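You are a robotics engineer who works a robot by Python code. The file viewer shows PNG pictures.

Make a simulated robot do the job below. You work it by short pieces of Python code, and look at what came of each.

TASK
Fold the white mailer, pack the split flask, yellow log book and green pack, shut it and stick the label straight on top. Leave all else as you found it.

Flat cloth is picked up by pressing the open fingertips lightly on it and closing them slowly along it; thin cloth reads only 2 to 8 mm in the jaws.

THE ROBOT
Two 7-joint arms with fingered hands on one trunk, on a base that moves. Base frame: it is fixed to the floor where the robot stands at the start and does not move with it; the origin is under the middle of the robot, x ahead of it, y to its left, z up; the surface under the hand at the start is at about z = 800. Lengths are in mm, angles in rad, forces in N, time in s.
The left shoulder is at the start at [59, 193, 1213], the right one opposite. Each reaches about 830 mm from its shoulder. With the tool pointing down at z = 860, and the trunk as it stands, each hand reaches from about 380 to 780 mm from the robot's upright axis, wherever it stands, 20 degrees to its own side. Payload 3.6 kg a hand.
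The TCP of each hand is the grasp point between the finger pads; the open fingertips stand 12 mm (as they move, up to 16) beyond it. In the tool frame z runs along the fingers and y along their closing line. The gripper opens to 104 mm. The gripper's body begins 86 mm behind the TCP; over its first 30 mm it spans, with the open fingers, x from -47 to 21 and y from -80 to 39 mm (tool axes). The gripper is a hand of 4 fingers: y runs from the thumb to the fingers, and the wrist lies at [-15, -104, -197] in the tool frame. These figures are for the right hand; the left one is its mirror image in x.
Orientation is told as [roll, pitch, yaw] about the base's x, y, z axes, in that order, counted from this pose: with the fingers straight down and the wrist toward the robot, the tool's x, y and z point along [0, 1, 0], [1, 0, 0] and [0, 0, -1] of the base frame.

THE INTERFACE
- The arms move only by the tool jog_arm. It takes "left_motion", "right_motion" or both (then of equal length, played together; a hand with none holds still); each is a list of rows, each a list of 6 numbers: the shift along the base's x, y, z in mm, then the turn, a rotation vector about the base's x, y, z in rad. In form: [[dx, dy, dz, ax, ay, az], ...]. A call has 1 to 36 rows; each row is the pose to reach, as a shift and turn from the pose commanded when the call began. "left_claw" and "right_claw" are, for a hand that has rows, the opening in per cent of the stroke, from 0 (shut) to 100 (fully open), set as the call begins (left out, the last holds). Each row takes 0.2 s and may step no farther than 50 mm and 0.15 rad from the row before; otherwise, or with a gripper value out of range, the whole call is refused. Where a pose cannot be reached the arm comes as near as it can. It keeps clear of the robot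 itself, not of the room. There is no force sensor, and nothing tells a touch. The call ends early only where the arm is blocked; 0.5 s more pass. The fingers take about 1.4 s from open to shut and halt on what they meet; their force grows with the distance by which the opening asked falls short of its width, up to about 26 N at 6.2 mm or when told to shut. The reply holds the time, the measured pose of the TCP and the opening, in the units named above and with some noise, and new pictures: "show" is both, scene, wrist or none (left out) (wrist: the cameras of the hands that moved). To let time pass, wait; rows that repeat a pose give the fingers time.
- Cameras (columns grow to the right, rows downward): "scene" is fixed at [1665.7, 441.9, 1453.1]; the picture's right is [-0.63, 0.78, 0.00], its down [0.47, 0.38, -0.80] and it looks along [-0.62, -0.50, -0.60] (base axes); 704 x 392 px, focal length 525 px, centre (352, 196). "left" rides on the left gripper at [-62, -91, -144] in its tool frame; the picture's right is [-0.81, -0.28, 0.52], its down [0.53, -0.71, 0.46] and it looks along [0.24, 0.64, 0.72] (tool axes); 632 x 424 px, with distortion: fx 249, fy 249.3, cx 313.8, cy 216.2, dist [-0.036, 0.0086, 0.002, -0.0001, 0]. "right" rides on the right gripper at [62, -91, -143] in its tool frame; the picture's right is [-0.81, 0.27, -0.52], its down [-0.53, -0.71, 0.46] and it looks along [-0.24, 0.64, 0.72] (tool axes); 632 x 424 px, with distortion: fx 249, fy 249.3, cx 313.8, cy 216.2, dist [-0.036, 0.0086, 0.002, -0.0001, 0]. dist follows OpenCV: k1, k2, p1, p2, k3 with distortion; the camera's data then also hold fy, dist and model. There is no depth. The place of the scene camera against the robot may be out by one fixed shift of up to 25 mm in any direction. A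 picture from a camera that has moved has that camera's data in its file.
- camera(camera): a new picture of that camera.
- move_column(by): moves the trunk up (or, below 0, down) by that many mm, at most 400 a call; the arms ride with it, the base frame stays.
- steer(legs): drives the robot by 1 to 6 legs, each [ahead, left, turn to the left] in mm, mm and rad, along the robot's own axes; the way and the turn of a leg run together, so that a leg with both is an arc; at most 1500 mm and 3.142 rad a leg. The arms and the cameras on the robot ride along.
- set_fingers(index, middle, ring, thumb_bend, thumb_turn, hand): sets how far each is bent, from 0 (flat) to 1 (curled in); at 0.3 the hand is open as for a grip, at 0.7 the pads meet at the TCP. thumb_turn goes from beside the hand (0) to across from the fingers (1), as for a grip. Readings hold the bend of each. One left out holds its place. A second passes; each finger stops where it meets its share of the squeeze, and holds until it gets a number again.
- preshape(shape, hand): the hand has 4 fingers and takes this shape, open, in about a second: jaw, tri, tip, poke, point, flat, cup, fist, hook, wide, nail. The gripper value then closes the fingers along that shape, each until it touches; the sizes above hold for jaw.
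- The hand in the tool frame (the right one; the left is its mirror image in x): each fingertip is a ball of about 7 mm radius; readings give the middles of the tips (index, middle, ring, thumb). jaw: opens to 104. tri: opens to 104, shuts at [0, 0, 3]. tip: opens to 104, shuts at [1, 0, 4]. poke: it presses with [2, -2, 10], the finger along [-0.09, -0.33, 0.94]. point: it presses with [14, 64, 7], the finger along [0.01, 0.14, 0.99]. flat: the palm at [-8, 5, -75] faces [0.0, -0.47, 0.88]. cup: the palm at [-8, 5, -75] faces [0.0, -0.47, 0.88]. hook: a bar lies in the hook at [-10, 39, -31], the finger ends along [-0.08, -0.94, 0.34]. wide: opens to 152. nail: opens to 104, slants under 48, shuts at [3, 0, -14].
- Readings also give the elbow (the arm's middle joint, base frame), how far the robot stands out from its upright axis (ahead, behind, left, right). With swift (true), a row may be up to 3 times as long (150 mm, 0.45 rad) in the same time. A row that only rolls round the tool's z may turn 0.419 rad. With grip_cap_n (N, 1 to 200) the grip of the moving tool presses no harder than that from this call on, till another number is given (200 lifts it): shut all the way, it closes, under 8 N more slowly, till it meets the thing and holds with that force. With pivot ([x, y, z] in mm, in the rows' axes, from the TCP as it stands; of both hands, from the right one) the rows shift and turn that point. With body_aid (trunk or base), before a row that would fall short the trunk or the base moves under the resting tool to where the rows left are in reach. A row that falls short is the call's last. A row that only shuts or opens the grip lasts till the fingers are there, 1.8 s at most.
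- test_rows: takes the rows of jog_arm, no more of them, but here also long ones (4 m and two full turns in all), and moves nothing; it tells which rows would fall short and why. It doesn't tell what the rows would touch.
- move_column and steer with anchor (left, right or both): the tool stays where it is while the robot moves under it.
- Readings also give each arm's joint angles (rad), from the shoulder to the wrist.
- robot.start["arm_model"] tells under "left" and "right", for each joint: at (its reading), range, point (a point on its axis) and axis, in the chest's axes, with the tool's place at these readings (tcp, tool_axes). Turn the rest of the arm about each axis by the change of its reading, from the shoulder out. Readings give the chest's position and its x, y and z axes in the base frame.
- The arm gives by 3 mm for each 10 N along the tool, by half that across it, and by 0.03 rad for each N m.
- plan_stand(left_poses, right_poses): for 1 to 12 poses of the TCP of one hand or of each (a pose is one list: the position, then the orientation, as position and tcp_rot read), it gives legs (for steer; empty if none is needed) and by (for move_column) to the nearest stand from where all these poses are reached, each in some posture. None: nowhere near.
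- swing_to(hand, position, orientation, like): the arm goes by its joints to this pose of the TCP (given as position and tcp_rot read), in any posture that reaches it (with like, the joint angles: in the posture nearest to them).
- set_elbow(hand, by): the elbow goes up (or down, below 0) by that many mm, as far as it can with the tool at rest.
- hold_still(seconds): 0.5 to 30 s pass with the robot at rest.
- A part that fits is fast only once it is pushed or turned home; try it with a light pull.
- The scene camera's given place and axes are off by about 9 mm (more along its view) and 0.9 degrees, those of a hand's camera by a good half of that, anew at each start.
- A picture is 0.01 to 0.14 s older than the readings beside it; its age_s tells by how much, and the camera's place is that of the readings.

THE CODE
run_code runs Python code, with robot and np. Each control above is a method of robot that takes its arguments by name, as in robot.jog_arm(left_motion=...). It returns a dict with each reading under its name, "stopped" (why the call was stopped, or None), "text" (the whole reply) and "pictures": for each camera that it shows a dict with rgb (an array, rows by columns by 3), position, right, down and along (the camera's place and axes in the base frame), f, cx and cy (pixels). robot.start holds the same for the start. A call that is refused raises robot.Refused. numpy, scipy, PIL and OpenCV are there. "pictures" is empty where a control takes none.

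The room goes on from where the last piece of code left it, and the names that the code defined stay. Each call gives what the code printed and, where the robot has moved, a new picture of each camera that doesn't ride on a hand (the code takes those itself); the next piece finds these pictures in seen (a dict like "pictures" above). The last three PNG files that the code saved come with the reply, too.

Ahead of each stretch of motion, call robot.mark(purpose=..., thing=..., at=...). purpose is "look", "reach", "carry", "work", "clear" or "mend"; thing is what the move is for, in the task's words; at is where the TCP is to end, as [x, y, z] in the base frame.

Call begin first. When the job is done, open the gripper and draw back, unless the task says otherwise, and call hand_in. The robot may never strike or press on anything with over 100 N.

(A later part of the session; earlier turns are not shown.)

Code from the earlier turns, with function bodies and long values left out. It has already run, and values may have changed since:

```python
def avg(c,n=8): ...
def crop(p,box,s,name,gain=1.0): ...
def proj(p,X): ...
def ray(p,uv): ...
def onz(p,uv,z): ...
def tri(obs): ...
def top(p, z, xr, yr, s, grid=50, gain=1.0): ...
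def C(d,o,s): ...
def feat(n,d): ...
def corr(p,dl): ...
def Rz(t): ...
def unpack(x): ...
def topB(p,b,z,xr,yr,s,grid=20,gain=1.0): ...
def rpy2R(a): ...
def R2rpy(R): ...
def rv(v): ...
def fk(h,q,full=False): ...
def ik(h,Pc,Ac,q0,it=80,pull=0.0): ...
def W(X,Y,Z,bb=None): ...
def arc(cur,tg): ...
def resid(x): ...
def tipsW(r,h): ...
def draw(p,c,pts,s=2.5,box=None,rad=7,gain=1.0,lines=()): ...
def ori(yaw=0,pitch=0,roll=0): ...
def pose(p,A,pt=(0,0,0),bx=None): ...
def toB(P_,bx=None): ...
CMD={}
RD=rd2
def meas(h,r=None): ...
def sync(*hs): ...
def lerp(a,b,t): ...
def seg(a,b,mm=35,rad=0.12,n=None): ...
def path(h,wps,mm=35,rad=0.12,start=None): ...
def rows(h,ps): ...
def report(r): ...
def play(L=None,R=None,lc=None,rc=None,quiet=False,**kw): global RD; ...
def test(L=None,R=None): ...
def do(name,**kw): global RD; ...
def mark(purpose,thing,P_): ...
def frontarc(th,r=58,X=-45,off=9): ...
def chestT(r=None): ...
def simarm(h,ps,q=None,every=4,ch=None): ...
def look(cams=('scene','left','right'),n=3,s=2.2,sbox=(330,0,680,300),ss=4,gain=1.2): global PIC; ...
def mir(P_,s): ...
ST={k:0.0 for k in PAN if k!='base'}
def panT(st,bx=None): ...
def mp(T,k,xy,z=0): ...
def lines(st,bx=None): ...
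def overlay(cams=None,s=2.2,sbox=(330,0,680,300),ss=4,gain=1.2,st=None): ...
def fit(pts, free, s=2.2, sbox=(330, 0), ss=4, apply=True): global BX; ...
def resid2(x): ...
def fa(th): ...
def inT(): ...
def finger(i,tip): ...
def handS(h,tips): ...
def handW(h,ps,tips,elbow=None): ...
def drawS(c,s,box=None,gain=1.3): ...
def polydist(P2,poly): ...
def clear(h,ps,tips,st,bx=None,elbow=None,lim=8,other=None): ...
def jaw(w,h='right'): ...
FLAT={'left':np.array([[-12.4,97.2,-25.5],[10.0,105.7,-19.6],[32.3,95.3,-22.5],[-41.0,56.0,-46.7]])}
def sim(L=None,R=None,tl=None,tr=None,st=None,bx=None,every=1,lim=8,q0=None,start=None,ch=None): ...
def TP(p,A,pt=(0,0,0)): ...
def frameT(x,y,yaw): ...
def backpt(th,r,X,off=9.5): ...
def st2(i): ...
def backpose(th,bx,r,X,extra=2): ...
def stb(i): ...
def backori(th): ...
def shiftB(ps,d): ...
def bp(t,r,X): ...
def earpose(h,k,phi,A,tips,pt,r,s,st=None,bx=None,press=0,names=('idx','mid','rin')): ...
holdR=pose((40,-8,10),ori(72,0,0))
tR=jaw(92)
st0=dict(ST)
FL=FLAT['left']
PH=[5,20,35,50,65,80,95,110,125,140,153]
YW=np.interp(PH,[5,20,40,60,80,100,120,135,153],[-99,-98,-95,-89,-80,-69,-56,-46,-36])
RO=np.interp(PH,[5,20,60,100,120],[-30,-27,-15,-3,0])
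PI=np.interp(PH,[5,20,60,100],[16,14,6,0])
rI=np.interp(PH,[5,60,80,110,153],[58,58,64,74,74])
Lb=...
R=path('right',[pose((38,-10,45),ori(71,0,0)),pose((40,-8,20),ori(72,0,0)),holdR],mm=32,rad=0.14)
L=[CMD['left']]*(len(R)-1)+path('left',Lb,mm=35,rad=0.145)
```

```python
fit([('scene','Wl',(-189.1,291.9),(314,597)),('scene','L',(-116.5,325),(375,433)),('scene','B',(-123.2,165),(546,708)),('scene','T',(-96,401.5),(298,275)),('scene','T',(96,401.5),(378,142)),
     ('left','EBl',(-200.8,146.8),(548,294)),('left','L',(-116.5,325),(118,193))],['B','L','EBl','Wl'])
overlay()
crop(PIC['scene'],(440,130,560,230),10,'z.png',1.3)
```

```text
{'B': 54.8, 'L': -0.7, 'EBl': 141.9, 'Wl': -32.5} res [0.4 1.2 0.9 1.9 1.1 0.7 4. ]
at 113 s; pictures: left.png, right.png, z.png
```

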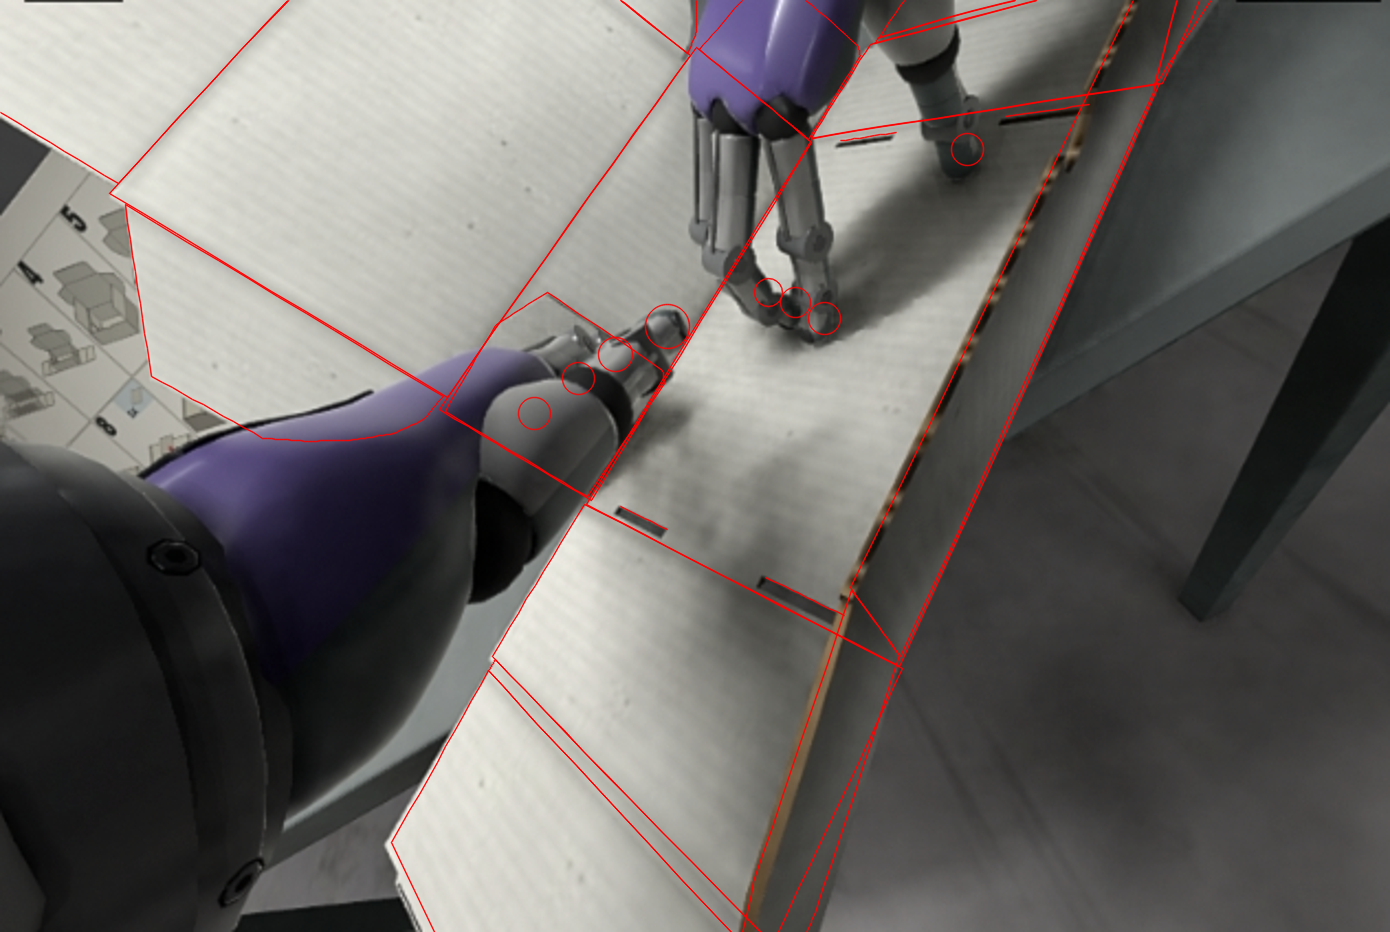

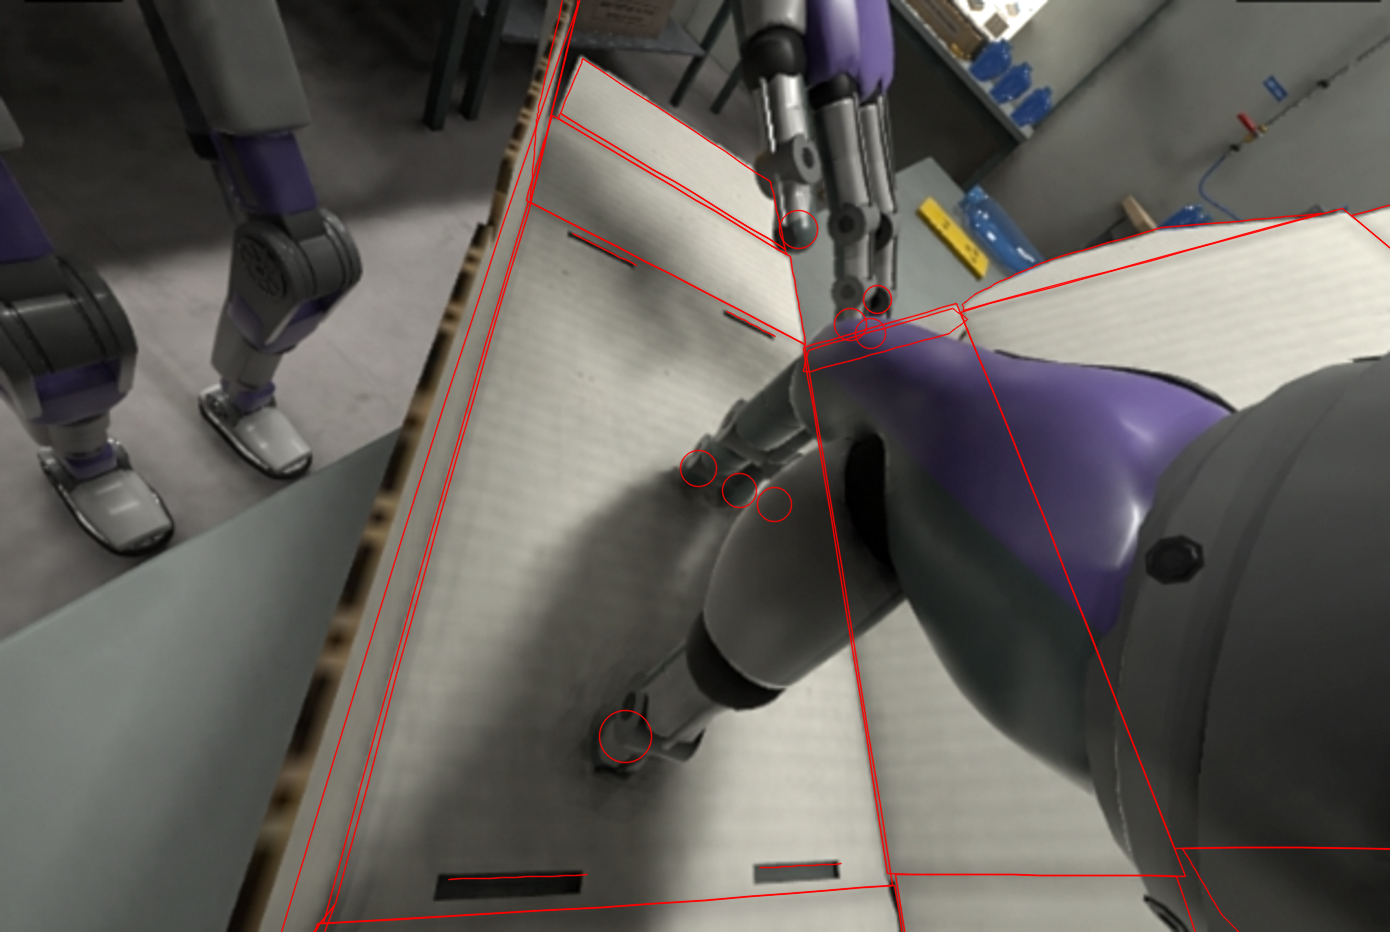

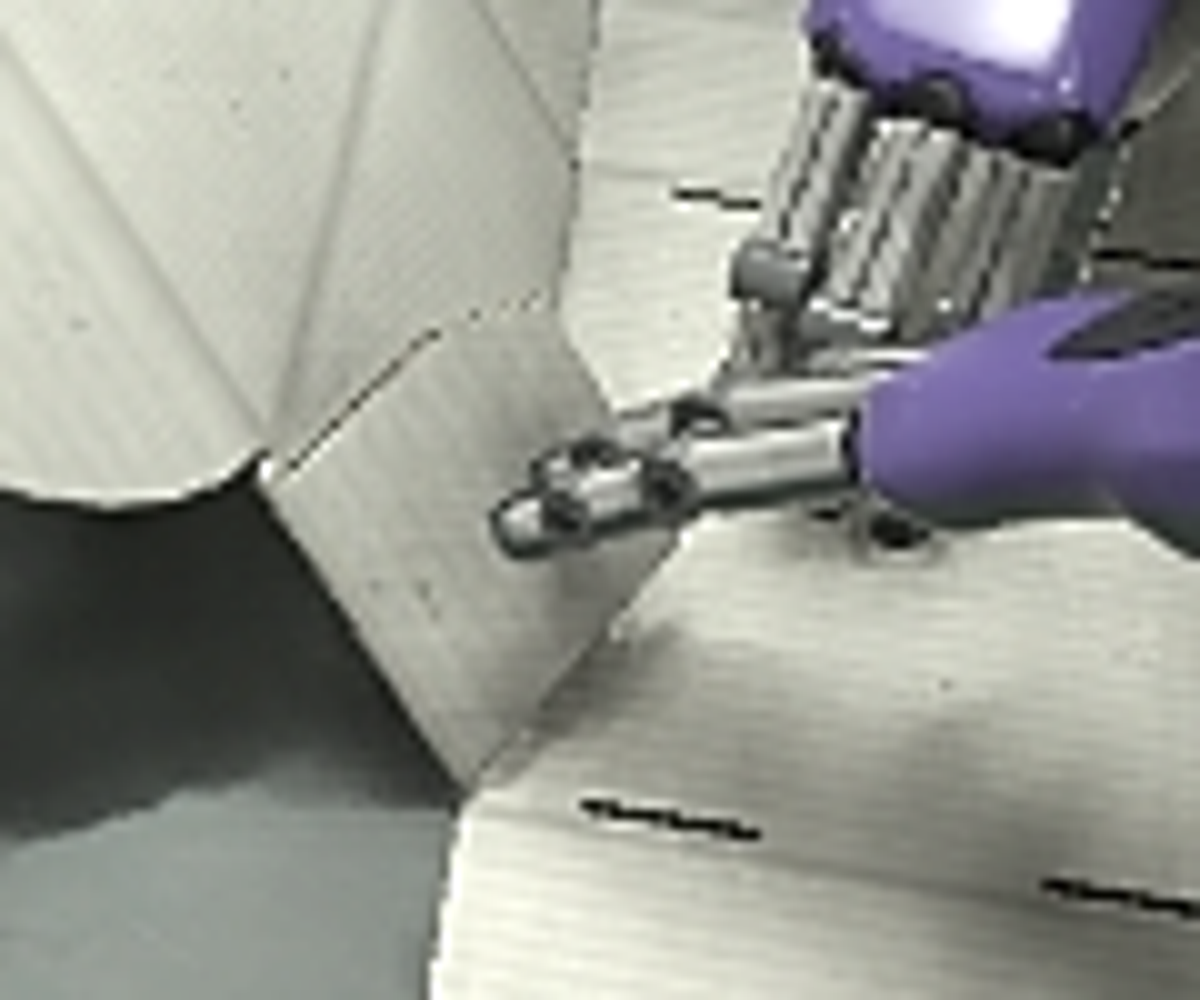

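```python
c=CMD['left']
push=shiftB(c,(4,9,-4))
def Lf(p,yaw,pi=0,ro=0): return pose(p,ori(yaw,pi,ro),FL[1])
wp=[push+(8,),Lf((-102,52,58),-40)+(30,),Lf((-135,32,68),-38),Lf((-165,0,100),-28),Lf((-180,-60,135),-16,4)]
Lw=path('left',wp,mm=40,rad=0.14)
stb={**ST,'B':66,'L':-3,'EBl':78}
print(len(Lw))
q=sim(L=Lw,tl=FL,st=stb,lim=12)
tJ=jaw(78,'left')
print('jaw at end',toB(jaw(104,'left')@Lw[-1][1].T+Lw[-1][0]).round(0), clear('left',Lw[-1],jaw(104,'left'),stb,lim=30))
PF=[-7,10,30,50,70,90,110,130,148,165]
YF=np.interp(PF,[-7,50,90,130,165],[-8,-16,-16,-8,-2]); PIF=np.interp(PF,[-7,50,110,165],[16,14,6,0])
FW=np.interp(PF,[-7,50,90,130,165],[89,88,83,76,72])
rF=np.interp(PF,[-7,30,70,165],[50,52,56,57])
LF=[earpose('left','EFl',p,ori(y,pi,0),tJ,tJ[0],r,42,{**stb,'F':f}) for p,y,pi,r,f in zip(PF,YF,PIF,rF,FW)]
for p,ps in zip(PF,LF): print(p,toB(ps[0]).round(0),toB(tJ@ps[1].T+ps[0]).round(0).tolist())
q=sim(L=LF,tl=tJ,st=lambda i:{**stb,'EFl':PF[i],'F':FW[i]},lim=12,q0=q)
test(L=Lw+LF)
```

```text
9
0  L q4=2.1 q6=-1.6 {EBl: ring1:-1i}
1  L q4=2.1 q6=-1.6 {B: ring6:10i, EBl: ring1:-0i}
2  L q4=2.2 q6=-1.6 {EBl: ring2:-6i}
3  L q4=2.3 q6=-1.6 {EBl: ring4:-8i}
4  L q4=2.4 q6=-1.7 {EBl: mid6:-5i}
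5  L q4=2.5 q6=-1.8 {}
6  L IK7 q4=2.5 q6=-1.9 {}
7  L IK5 q4=2.5 q6=-2.0 {}
8  L q4=2.5 q6=-2.0 {}
jaw at end [[-177. -108.  108.]
 [-193. -103.  108.]
 [-209.  -98.  112.]
 [-216. -220.  101.]] {'EFl': 'idx6:24o'}
-7 [-183. -152.   36.] [[-171.0, -107.0, 43.0], [-187.0, -105.0, 43.0], [-203.0, -103.0, 47.0], [-189.0, -195.0, 18.0]]
10 [-190. -133.   36.] [[-176.0, -89.0, 43.0], [-193.0, -86.0, 43.0], [-208.0, -83.0, 47.0], [-198.0, -176.0, 19.0]]
30 [-189. -109.   38.] [[-173.0, -66.0, 44.0], [-190.0, -62.0, 44.0], [-205.0, -58.0, 48.0], [-200.0, -152.0, 21.0]]
50 [-183.  -91.   39.] [[-165.0, -48.0, 44.0], [-181.0, -43.0, 44.0], [-197.0, -39.0, 49.0], [-196.0, -133.0, 23.0]]
70 [-170.  -79.   44.] [[-152.0, -36.0, 47.0], [-168.0, -32.0, 47.0], [-184.0, -27.0, 51.0], [-183.0, -123.0, 30.0]]
90 [-152.  -74.   49.] [[-133.0, -31.0, 50.0], [-150.0, -27.0, 50.0], [-165.0, -22.0, 54.0], [-165.0, -118.0, 37.0]]
110 [-128.  -79.   54.] [[-113.0, -34.0, 53.0], [-129.0, -31.0, 53.0], [-145.0, -27.0, 57.0], [-138.0, -124.0, 44.0]]
130 [-105.  -90.   56.] [[-93.0, -45.0, 54.0], [-110.0, -43.0, 54.0], [-125.0, -40.0, 58.0], [-112.0, -136.0, 49.0]]
148 [ -89. -104.   56.] [[-79.0, -58.0, 52.0], [-96.0, -57.0, 52.0], [-112.0, -55.0, 56.0], [-93.0, -150.0, 50.0]]
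165 [ -78. -119.   54.] [[-70.0, -73.0, 48.0], [-87.0, -73.0, 48.0], [-103.0, -71.0, 52.0], [-80.0, -166.0, 49.0]]
0  L q4=2.1 q6=-1.8 {EFl: ring4:-0o}
1  L q4=2.2 q6=-1.7 {EFl: mid4:-0o}
2  L q4=2.2 q6=-1.7 {EFl: mid4:-0o}
3  L q4=2.3 q6=-1.7 {EFl: idx4:-0o}
4  L q4=2.2 q6=-1.7 {EFl: idx4:-0o}
5  L q4=2.2 q6=-1.7 {EFl: idx3:-0o}
6  L q4=2.1 q6=-1.8 {EFl: idx3:-0o}
7  L q4=2.0 q6=-1.8 {EFl: idx6:-1o}
8  L q4=1.9 q6=-1.9 {EFl: idx6:-0o}
9  L q4=1.9 q6=-1.9 {EFl: idx6:-0o}
test: left hand would fall short: row 10, 11 (row 10: joint 6, 7 at its end (1 is at the shoulder); short by 56.0 mm and 0.192 rad; another posture of the arm reaches the last pose; with body_aid the robot looks for a place from which the rows are in reach)
left fingertips at the last pose, as now bent (base frame): [[791.0, 204.0, 878.0], [816.0, 203.0, 873.0], [834.0, 218.0, 877.0], [751.0, 232.0, 900.0]]
at 113 s; pictures: scene
```

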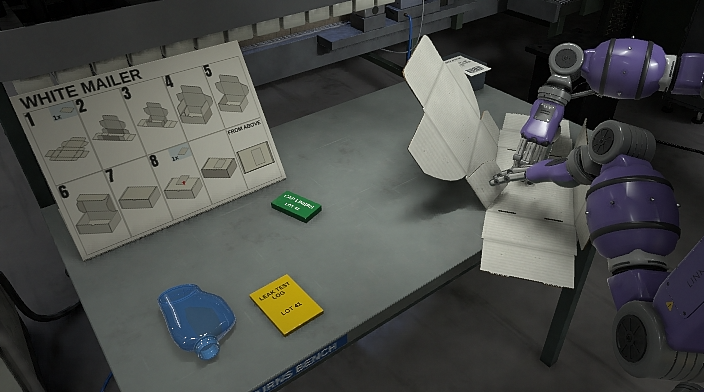

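```python
for pi in (8,16,22):
    wp=[push+(8,),Lf((-102,52,58),-40)+(30,),Lf((-135,32,68),-38,pi*0.3),Lf((-165,0,98),-28,pi*0.7),Lf((-176,-45,120),-16,pi)]
    Lw=path('left',wp,mm=40,rad=0.14)
    PIF=np.interp(PF,[-7,50,110,165],[pi+4,pi+2,12,6])
    LF=[earpose('left','EFl',p,ori(y,pi_,0),tJ,tJ[0],r,42,{**stb,'F':f}) for p,y,pi_,r,f in zip(PF,YF,PIF,rF,FW)]
    top=shiftB(LF[0],(0,-8,55))
    full=Lw+path('left',[top]+LF,mm=40,rad=0.14,start=Lw[-1])
    print(pi,len(full),'jaw at end',toB(jaw(104,'left')@Lw[-1][1].T+Lw[-1][0]).round(0).tolist(), clear('left',Lw[-1],jaw(104,'left'),stb,lim=30))
    test(L=full)
q=sim(L=full,tl=lambda i:FL if i<len(Lw) else tJ,st=stb,lim=6)
```

```text
8 22 jaw at end [[-172.0, -91.0, 90.0], [-189.0, -86.0, 90.0], [-204.0, -81.0, 94.0], [-211.0, -202.0, 75.0]] {'EFl': 'idx6:5i'}
test: left hand would fall short: row 11 (row 11: the arm would meet the robot's body; short by 10.0 mm and 0.07 rad; another posture of the arm reaches the last pose; with body_aid the robot looks for a place from which the rows are in reach)
left fingertips at the last pose, as now bent (base frame): [[790.0, 208.0, 883.0], [815.0, 206.0, 879.0], [833.0, 221.0, 882.0], [749.0, 238.0, 901.0]]
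16 22 jaw at end [[-171.0, -86.0, 84.0], [-188.0, -82.0, 84.0], [-203.0, -77.0, 89.0], [-209.0, -195.0, 53.0]] {'EFl': 'idx6:4i'}
test: left hand would fall short: row 11 (row 11: the arm would meet the robot's body; short by 4.0 mm and 0.017 rad; another posture of the arm reaches the last pose; with body_aid the robot looks for a place from which the rows are in reach)
left fingertips at the last pose, as now bent (base frame): [[790.0, 208.0, 883.0], [815.0, 206.0, 879.0], [833.0, 221.0, 882.0], [749.0, 238.0, 901.0]]
22 22 jaw at end [[-170.0, -83.0, 81.0], [-186.0, -78.0, 81.0], [-202.0, -74.0, 85.0], [-206.0, -187.0, 37.0]] {'EFl': 'idx5:5i'}
test: left hand would fall short: row 11 (row 11: the arm would meet the robot's body; short by 6.0 mm and 0.035 rad; another posture of the arm reaches the last pose; with body_aid the robot looks for a place from which the rows are in reach)
left fingertips at the last pose, as now bent (base frame): [[790.0, 208.0, 883.0], [815.0, 206.0, 879.0], [833.0, 221.0, 882.0], [749.0, 238.0, 901.0]]
0  L q4=2.1 q6=-1.6 {EBl: ring1:-1i}
1  L q4=2.1 q6=-1.6 {EBl: ring1:-0i}
2  L q4=2.2 q6=-1.6 {EBl: ring2:-6i}
3  L q4=2.3 q6=-1.6 {EBl: ring4:-8i}
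4  L q4=2.4 q6=-1.5 {EBl: mid6:-5i}
5  L q4=2.4 q6=-1.4 {}
6  L q4=2.4 q6=-1.4 {}
7  L q4=2.4 q6=-1.4 {}
8  L q4=2.3 q6=-1.5 {}
9  L q4=2.2 q6=-1.5 {EFl: idx6:2o}
10  L q4=2.2 q6=-1.6 {}
11  L q4=2.1 q6=-1.5 {EFl: mid6:-1o}
12  L q4=2.0 q6=-1.5 {EFl: mid4:-6o}
13  L q4=2.1 q6=-1.5 {EFl: idx3:-8i}
14  L q4=2.1 q6=-1.4 {EFl: idx1:4i}
15  L q4=2.2 q6=-1.4 {}
16  L q4=2.2 q6=-1.4 {}
17  L q4=2.2 q6=-1.5 {}
18  L q4=2.1 q6=-1.6 {}
19  L q4=2.0 q6=-1.6 {}
20  L q4=1.9 q6=-1.7 {}
21  L q4=1.8 q6=-1.7 {F: idx6:6i}
at 113 s; pictures: scene
```

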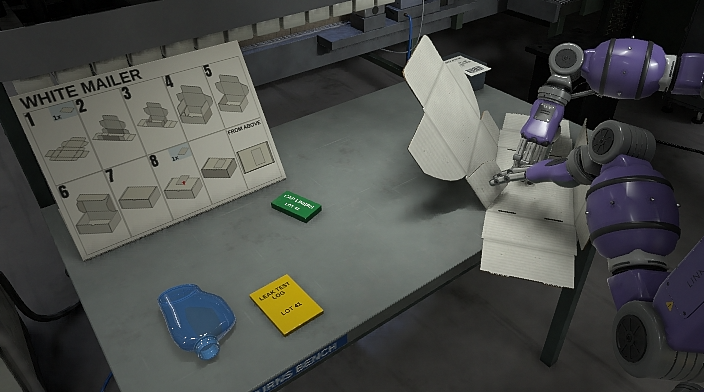

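```python
tC=jaw(10,'left')
wp=[push+(8,),Lf((-102,52,58),-42)+(30,),Lf((-135,32,66),-50,4),Lf((-165,0,85),-62,14),Lf((-190,-50,110),-72,22)]
Lw=path('left',wp,mm=40,rad=0.14)
print('jaw at end',toB(jaw(104,'left')@Lw[-1][1].T+Lw[-1][0]).round(0).tolist(), clear('left',Lw[-1],jaw(104,'left'),stb,lim=30))
YF=np.interp(PF,[-7,50,90,130,165],[-72,-80,-92,-106,-114]); PIF=np.interp(PF,[-7,50,110,165],[30,30,28,24])
ref=lambda p: tC[2]+(tC[0]-tC[2])*np.clip((p-60)/60,0,1)
LF=[earpose('left','EFl',p,ori(y,pi_,0),tC,ref(p),r,42,{**stb,'F':f}) for p,y,pi_,r,f in zip(PF,YF,PIF,np.interp(PF,[-7,30,70,165],[54,56,58,57]),FW)]
for p,ps in zip(PF,LF): print(p,toB(ps[0]).round(0),toB(tC@ps[1].T+ps[0]).round(0).tolist())
top=shiftB(LF[0],(-40,-4,20))
full=Lw+path('left',[top]+LF,mm=40,rad=0.14,start=Lw[-1])
print(len(Lw),len(full)); test(L=full)
q=sim(L=Lw,tl=FL,st=stb,lim=6)
q=sim(L=LF,tl=tC,st=lambda i:{**stb,'EFl':PF[i],'F':FW[i]},lim=12,q0=q)
```

```text
jaw at end [[-218.0, -76.0, 71.0], [-223.0, -60.0, 71.0], [-229.0, -45.0, 75.0], [-325.0, -104.0, 27.0]] {'EFl': 'idx6:21i'}
-7 [-178. -131.   37.] [[-164.0, -133.0, 39.0], [-169.0, -117.0, 39.0], [-175.0, -102.0, 43.0], [-187.0, -134.0, 27.0]]
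10 [-184. -117.   37.] [[-170.0, -119.0, 39.0], [-174.0, -103.0, 39.0], [-180.0, -87.0, 43.0], [-193.0, -119.0, 28.0]]
30 [-185.  -97.   38.] [[-171.0, -100.0, 40.0], [-175.0, -84.0, 40.0], [-179.0, -68.0, 44.0], [-194.0, -99.0, 28.0]]
50 [-179.  -79.   39.] [[-165.0, -83.0, 40.0], [-168.0, -66.0, 40.0], [-172.0, -50.0, 44.0], [-188.0, -81.0, 29.0]]
70 [-171.  -59.   42.] [[-157.0, -65.0, 44.0], [-159.0, -48.0, 44.0], [-161.0, -32.0, 48.0], [-180.0, -60.0, 32.0]]
90 [-154.  -40.   46.] [[-142.0, -46.0, 48.0], [-141.0, -29.0, 48.0], [-141.0, -13.0, 52.0], [-164.0, -39.0, 37.0]]
110 [-129.  -29.   51.] [[-118.0, -37.0, 53.0], [-115.0, -20.0, 53.0], [-113.0, -4.0, 57.0], [-139.0, -28.0, 42.0]]
130 [-105.  -34.   53.] [[-94.0, -43.0, 54.0], [-89.0, -27.0, 54.0], [-86.0, -11.0, 58.0], [-114.0, -31.0, 44.0]]
148 [-90. -47.  51.] [[-80.0, -57.0, 52.0], [-74.0, -41.0, 52.0], [-69.0, -26.0, 56.0], [-99.0, -43.0, 42.0]]
165 [-80. -63.  48.] [[-70.0, -73.0, 48.0], [-63.0, -58.0, 48.0], [-58.0, -43.0, 52.0], [-89.0, -58.0, 39.0]]
10 23
test: left hand would fall short: row 9, 10 (row 9: joint 4 at its end (1 is at the shoulder); short by 12.0 mm and 0.052 rad; another posture of the arm reaches the last pose; with body_aid the robot looks for a place from which the rows are in reach)
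left fingertips at the last pose, as now bent (base frame): [[716.0, 262.0, 909.0], [704.0, 240.0, 908.0], [711.0, 217.0, 908.0], [762.0, 289.0, 913.0]]
0  L q4=2.1 q6=-1.6 {EBl: ring1:-1i}
1  L q4=2.1 q6=-1.6 {EBl: ring1:-0i}
2  L q4=2.2 q6=-1.6 {EBl: ring2:-6i}
3  L q4=2.3 q6=-1.6 {EBl: ring4:-8i}
4  L q4=2.4 q6=-1.5 {EBl: ring6:-2o}
5  L q4=2.4 q6=-1.4 {EBl: mid5:-5o}
6  L q4=2.5 q6=-1.2 {}
7  L IK4 q4=2.5 q6=-0.9 {}
8  L IK10 q4=2.5 q6=-0.7 {}
9  L IK10 q4=2.5 q6=-0.5 {}
0  L q4=2.4 q6=-0.6 {EFl: ring2:-0o}
1  L q4=2.4 q6=-0.5 {EFl: ring2:-0o}
2  L q4=2.3 q6=-0.5 {EFl: ring2:-0o}
3  L q4=2.3 q6=-0.4 {EFl: ring3:-0o}
4  L q4=2.2 q6=-0.3 {EFl: ring3:-0o}
5  L q4=2.1 q6=-0.2 {EFl: mid3:-0o}
6  L q4=2.0 q6=-0.1 {EFl: mid3:-0o}
7  L q4=1.9 q6=-0.0 {EFl: idx4:-0o}
8  L q4=1.9 q6=0.0 {EFl: idx4:-0o}
9  L q4=1.9 q6=0.0 {EFl: idx6:-0o}
at 113 s; pictures: scene
```

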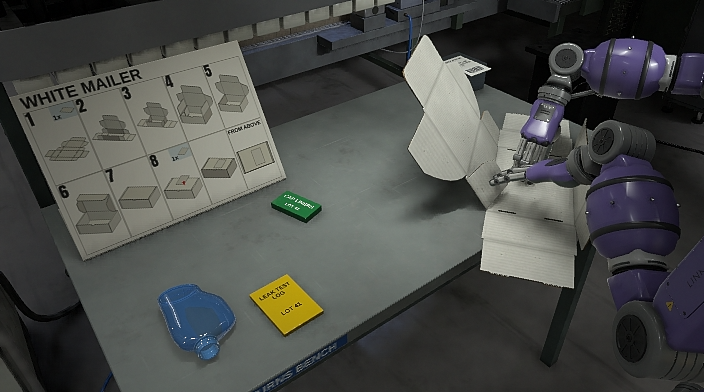

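```python
wp=[push+(8,),Lf((-102,52,58),-42)+(30,),Lf((-135,32,64),-50,4),Lf((-166,4,84),-58,12)]
Lw=path('left',wp,mm=40,rad=0.14)
print('tcp',toB(Lw[-1][0]).round(0),'jaw at end',toB(jaw(104,'left')@Lw[-1][1].T+Lw[-1][0]).round(0).tolist(), clear('left',Lw[-1],jaw(104,'left'),stb,lim=30))
tr_=path('left',[pose((-256,-75,42),ori(-64,24))+(14,),pose((-246,-112,36),ori(-70,31))+(20,),pose((-215,-134,36),ori(-72,31))]+LF,mm=40,rad=0.14,start=Lw[-1])
full=Lw+tr_
print(len(Lw),len(full)); test(L=full)
q=sim(L=Lw,tl=FL,st=stb,lim=6)
q=sim(L=tr_[:10],tl=lambda i:jaw(max(10,104-74*(0.2*(i+1)+0.15)),'left'),st=stb,lim=15,q0=q)
```

```text
tcp [-245.  -57.   43.] jaw at end [[-192.0, -31.0, 51.0], [-201.0, -17.0, 51.0], [-209.0, -3.0, 55.0], [-294.0, -88.0, 27.0]] {'Il': 'th6:17i'}
8 23
test: left hand would fall short: row 8 (row 8: joint 4 at its end (1 is at the shoulder); short by 6.0 mm and 0.017 rad; another posture of the arm reaches the last pose; with body_aid the robot looks for a place from which the rows are in reach)
left fingertips at the last pose, as now bent (base frame): [[716.0, 262.0, 909.0], [704.0, 240.0, 908.0], [711.0, 217.0, 908.0], [762.0, 289.0, 913.0]]
0  L q4=2.1 q6=-1.6 {EBl: ring1:-1i}
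1  L q4=2.1 q6=-1.6 {EBl: ring1:-0i}
2  L q4=2.2 q6=-1.6 {EBl: ring2:-6i}
3  L q4=2.3 q6=-1.6 {EBl: ring4:-8i}
4  L q4=2.4 q6=-1.5 {EBl: ring6:-2o}
5  L q4=2.4 q6=-1.4 {EBl: mid5:-6o}
6  L q4=2.5 q6=-1.2 {}
7  L IK10 q4=2.5 q6=-1.0 {}
0  L IK7 q4=2.5 q6=-0.8 {Il: th6:13i}
1  L q4=2.5 q6=-0.6 {Il: th6:12i}
2  L q4=2.4 q6=-0.5 {EFl: idx4:13i}
3  L q4=2.4 q6=-0.4 {EFl: mid4:13i}
4  L q4=2.4 q6=-0.5 {EFl: ring4:-5o}
5  L q4=2.4 q6=-0.6 {EFl: ring3:-6o}
6  L q4=2.4 q6=-0.6 {EFl: mid2:-5o}
7  L q4=2.3 q6=-0.5 {EFl: idx2:-4o}
8  L q4=2.3 q6=-0.4 {EFl: th4:0i}
9  L q4=2.2 q6=-0.3 {}
at 113 s; pictures: scene
```

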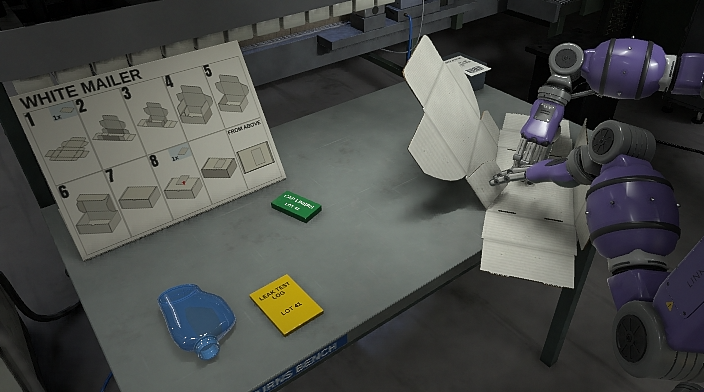

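```python
wp=[push+(8,),Lf((-102,52,58),-42,2)+(30,),Lf((-134,33,64),-54,10),Lf((-160,10,86),-68,20)]
Lw=path('left',wp,mm=40,rad=0.145)
print('tcp',toB(Lw[-1][0]).round(0),'jaw at end',toB(jaw(104,'left')@Lw[-1][1].T+Lw[-1][0]).round(0).tolist(), clear('left',Lw[-1],jaw(104,'left'),stb,lim=30))
tr_=path('left',[pose((-260,-62,40),ori(-72,29))+(16,),pose((-254,-116,36),ori(-73,33))+(28,),pose((-228,-146,36),ori(-73,33)),pose((-194,-148,36),ori(-72,32))]+LF[1:],mm=42,rad=0.145,start=Lw[-1])
full=Lw+tr_
print(len(Lw),len(full)); test(L=full)
q=sim(L=Lw,tl=FL,st=stb,lim=6)
q=sim(L=tr_[:9],tl=lambda i:jaw(max(10,104-74*(0.2*(i+1)+0.15)),'left'),st=stb,lim=15,q0=q)
```

```text
tcp [-242.  -34.   31.] jaw at end [[-187.0, -18.0, 48.0], [-194.0, -2.0, 48.0], [-200.0, 12.0, 52.0], [-293.0, -55.0, 8.0]] {'Il': 'th6:-5i'}
9 25
test: every row is in reach
left fingertips at the last pose, as now bent (base frame): [[716.0, 262.0, 909.0], [704.0, 240.0, 908.0], [711.0, 217.0, 908.0], [762.0, 289.0, 913.0]]
0  L q4=2.1 q6=-1.6 {EBl: ring1:-1i}
1  L q4=2.1 q6=-1.6 {EBl: ring1:-0i}
2  L q4=2.2 q6=-1.6 {EBl: ring2:-6i}
3  L q4=2.3 q6=-1.5 {EBl: ring4:-9i}
4  L q4=2.3 q6=-1.4 {EBl: mid3:-3i}
5  L q4=2.4 q6=-1.1 {EBl: mid5:-7o}
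6  L q4=2.4 q6=-1.0 {EBl: mid6:-4o}
7  L q4=2.4 q6=-0.8 {}
8  L q4=2.4 q6=-0.6 {}
0  L q4=2.4 q6=-0.5 {Il: th6:-2i}
1  L q4=2.4 q6=-0.4 {Il: th6:2i}
2  L q4=2.4 q6=-0.3 {Il: th6:7i}
3  L q4=2.4 q6=-0.2 {}
4  L q4=2.4 q6=-0.2 {}
5  L q4=2.4 q6=-0.3 {}
6  L q4=2.4 q6=-0.4 {EFl: ring3:9o}
7  L q4=2.4 q6=-0.5 {EFl: mid2:-5o}
8  L q4=2.3 q6=-0.5 {EFl: idx2:-4o}
at 113 s; pictures: scene
```

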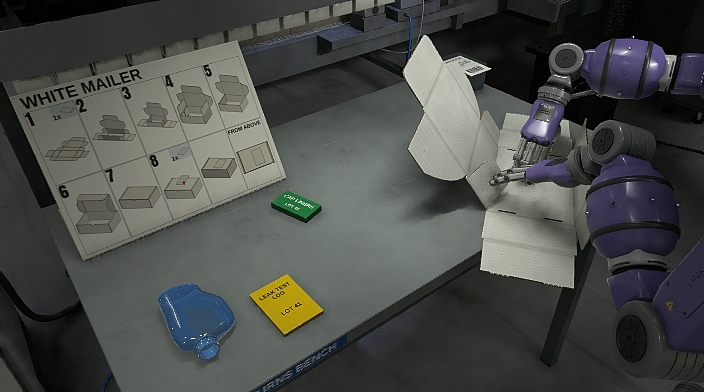

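```python
wp=[push+(8,),Lf((-102,52,58),-42,2)+(30,),Lf((-134,33,66),-55,10),Lf((-160,14,100),-72,20)]
Lw=path('left',wp,mm=40,rad=0.145)
print('tcp',toB(Lw[-1][0]).round(0),'jaw at end',toB(jaw(104,'left')@Lw[-1][1].T+Lw[-1][0]).round(0).tolist(), clear('left',Lw[-1],jaw(104,'left'),stb,lim=30))
t=robot.test_rows(left_motion=rows('left',Lw))['text']; print(t)
if 'every row' in t:
    mark('work','white mailer (left back ear)',Lw[-1])
    play(L=Lw)
    ST.update(stb); look(); overlay()
```

```text
tcp [-245.  -24.   45.] jaw at end [[-189.0, -12.0, 62.0], [-194.0, 4.0, 62.0], [-200.0, 19.0, 66.0], [-298.0, -41.0, 22.0]] {'Il': 'th6:9i'}
every row is in reach
left fingertips at the last pose, as now bent (base frame): [[890.0, 229.0, 901.0], [896.0, 204.0, 899.0], [917.0, 193.0, 900.0], [906.0, 280.0, 908.0]]
left tcp [-246.1  -25.    45. ] err [-1.1 -0.8 -0.4] [-1.  6. -1.] w 96.0 bend [0.0, 0.0, 0.0, 0.32, 0.0] elbow [-693.  -98.  233.]
   tips [[-164.6, -10.9, 100.5], [-160.5, 13.3, 99.0], [-176.4, 31.7, 100.9], [-197.7, -52.6, 108.3]] q [ 0.07  0.99 -0.42  2.4   0.24 -0.58  0.46]
right tcp [41.1 -6.6 14.1] err [1.1 1.4 4.1] [ 8.  1. -0.] w 91.1 bend [0.38, 0.37, 0.35, 0.36, 0.99] elbow [  75. -306.  250.]
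   tips [[-1.5, 2.4, 7.1], [-3.1, 19.5, 9.7], [-0.8, 35.8, 13.7], [85.5, -21.1, 10.6]] q [ 1.34  0.42 -0.96  1.03  1.57 -1.43 -1.5 ]
t 115.5 stopped None chest [-320. -343.  423.] {"left joints allow a turn about the tool's z of": [0.524, -1.047]}
at 115 s; pictures: scene, scene.png, left.png, right.png
```

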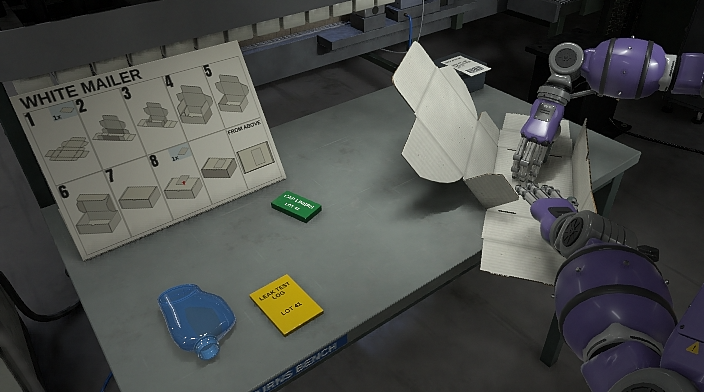

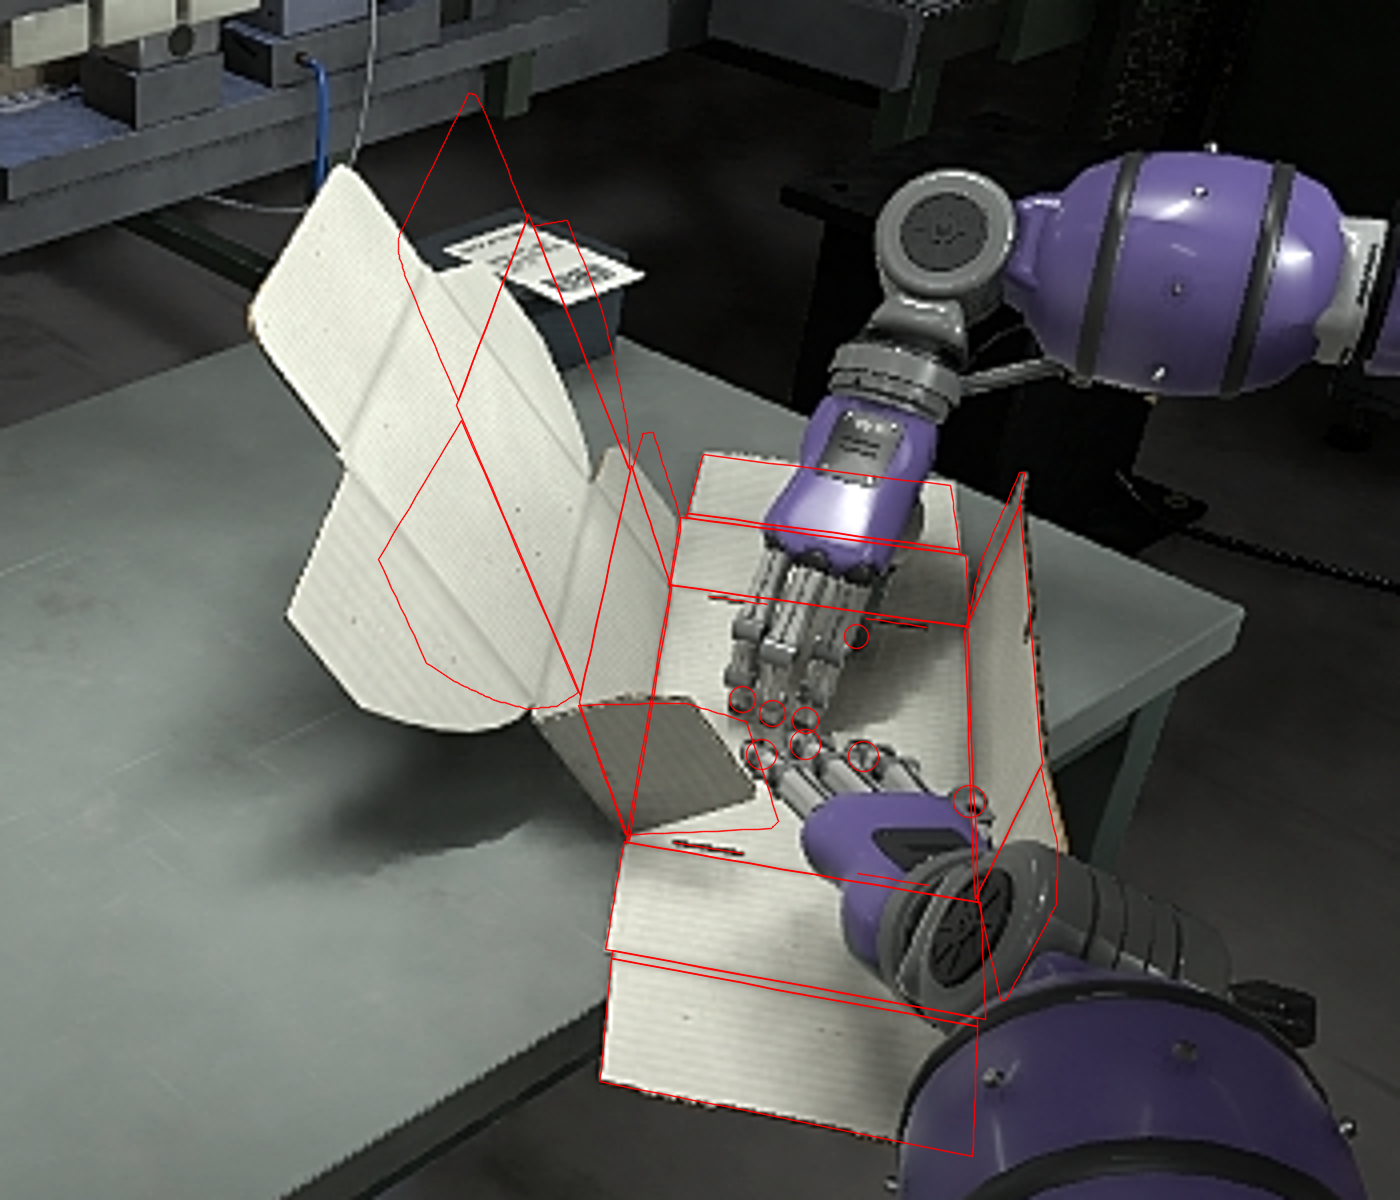

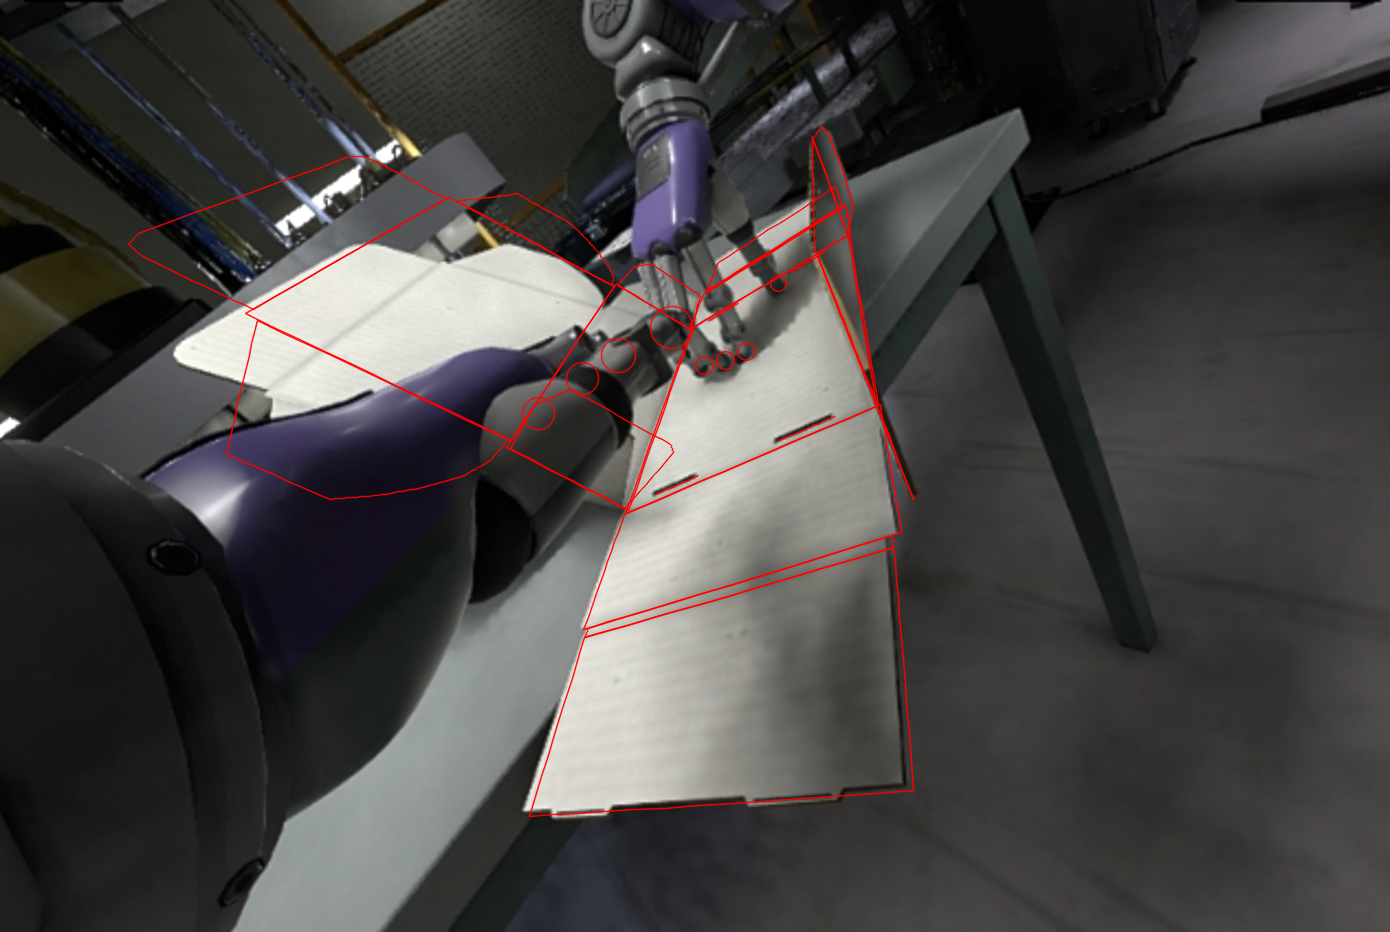

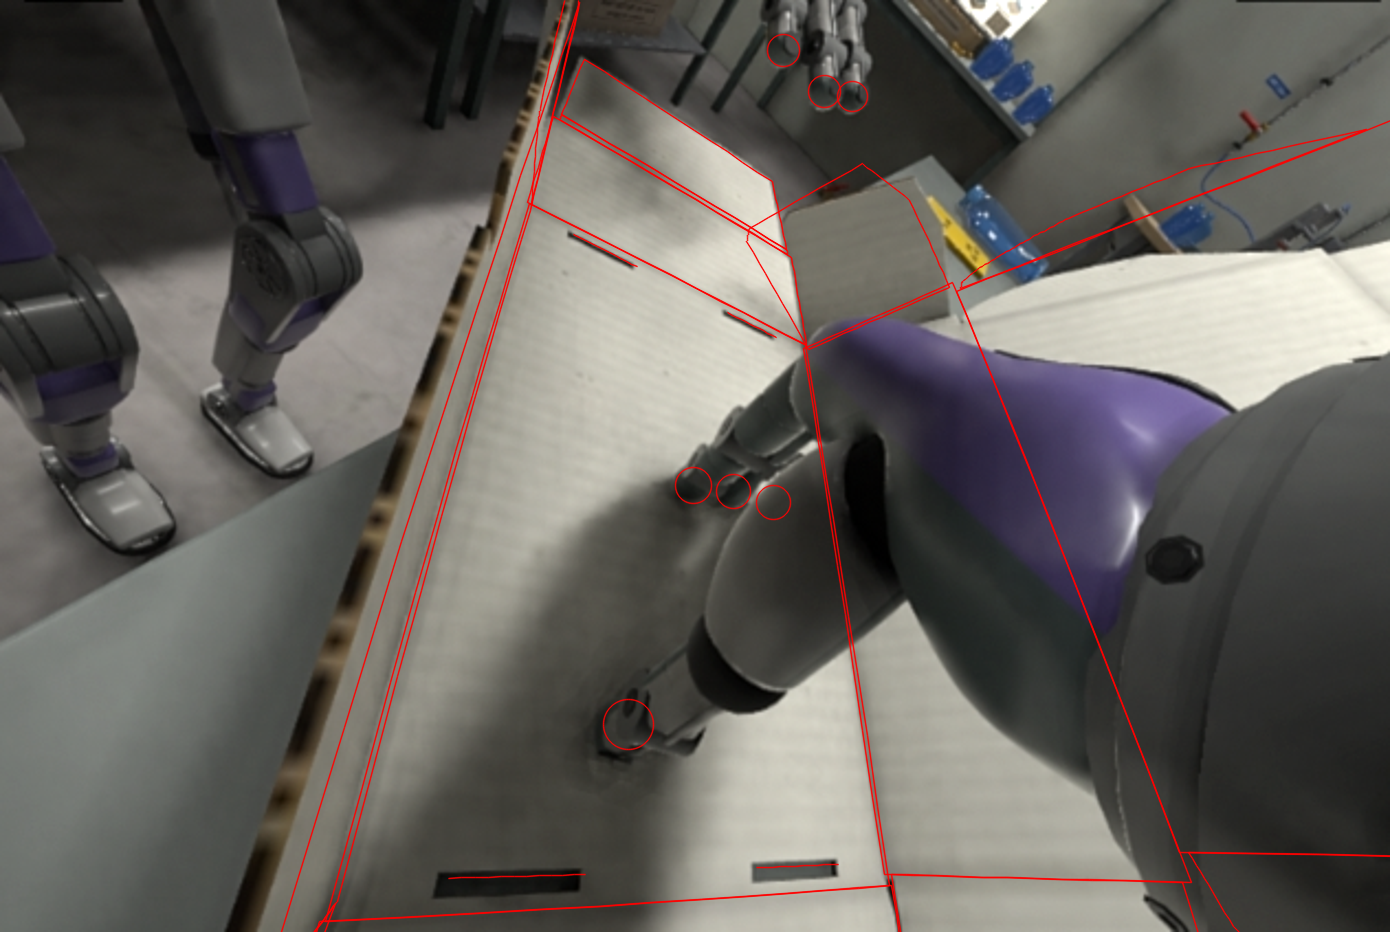

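```python
ST['B']=50
fit([('scene','Wl',(-189.1,291.9),(287,615)),('scene','L',(-116.5,325),(341,459)),('scene','B',(-123.2,165),(531,711)),('scene','T',(-96,401.5),(253,312)),('scene','T',(96,401.5),(340,166)),
     ('scene','EBl',(-175.1,159.5),(645,694)),('scene','EBl',(-200.8,146.8),(694,701)),('scene','EBl',(-200.8,89),(757,790)),('right','EBl',(-200.8,146.8),(884,181)),('right','EBl',(-200.8,89),(792,213))],['B','L','EBl','Wl','T'])
overlay(['scene','right'])
```

```text
{'B': 51.1, 'L': -2.1, 'EBl': 77.4, 'Wl': -33.5, 'T': 0.9} res [ 0.4  0.6  1.9  1.   1.   3.2  0.3  0.5 13.5  1.7]
at 115 s; pictures: scene.png, right.png
```

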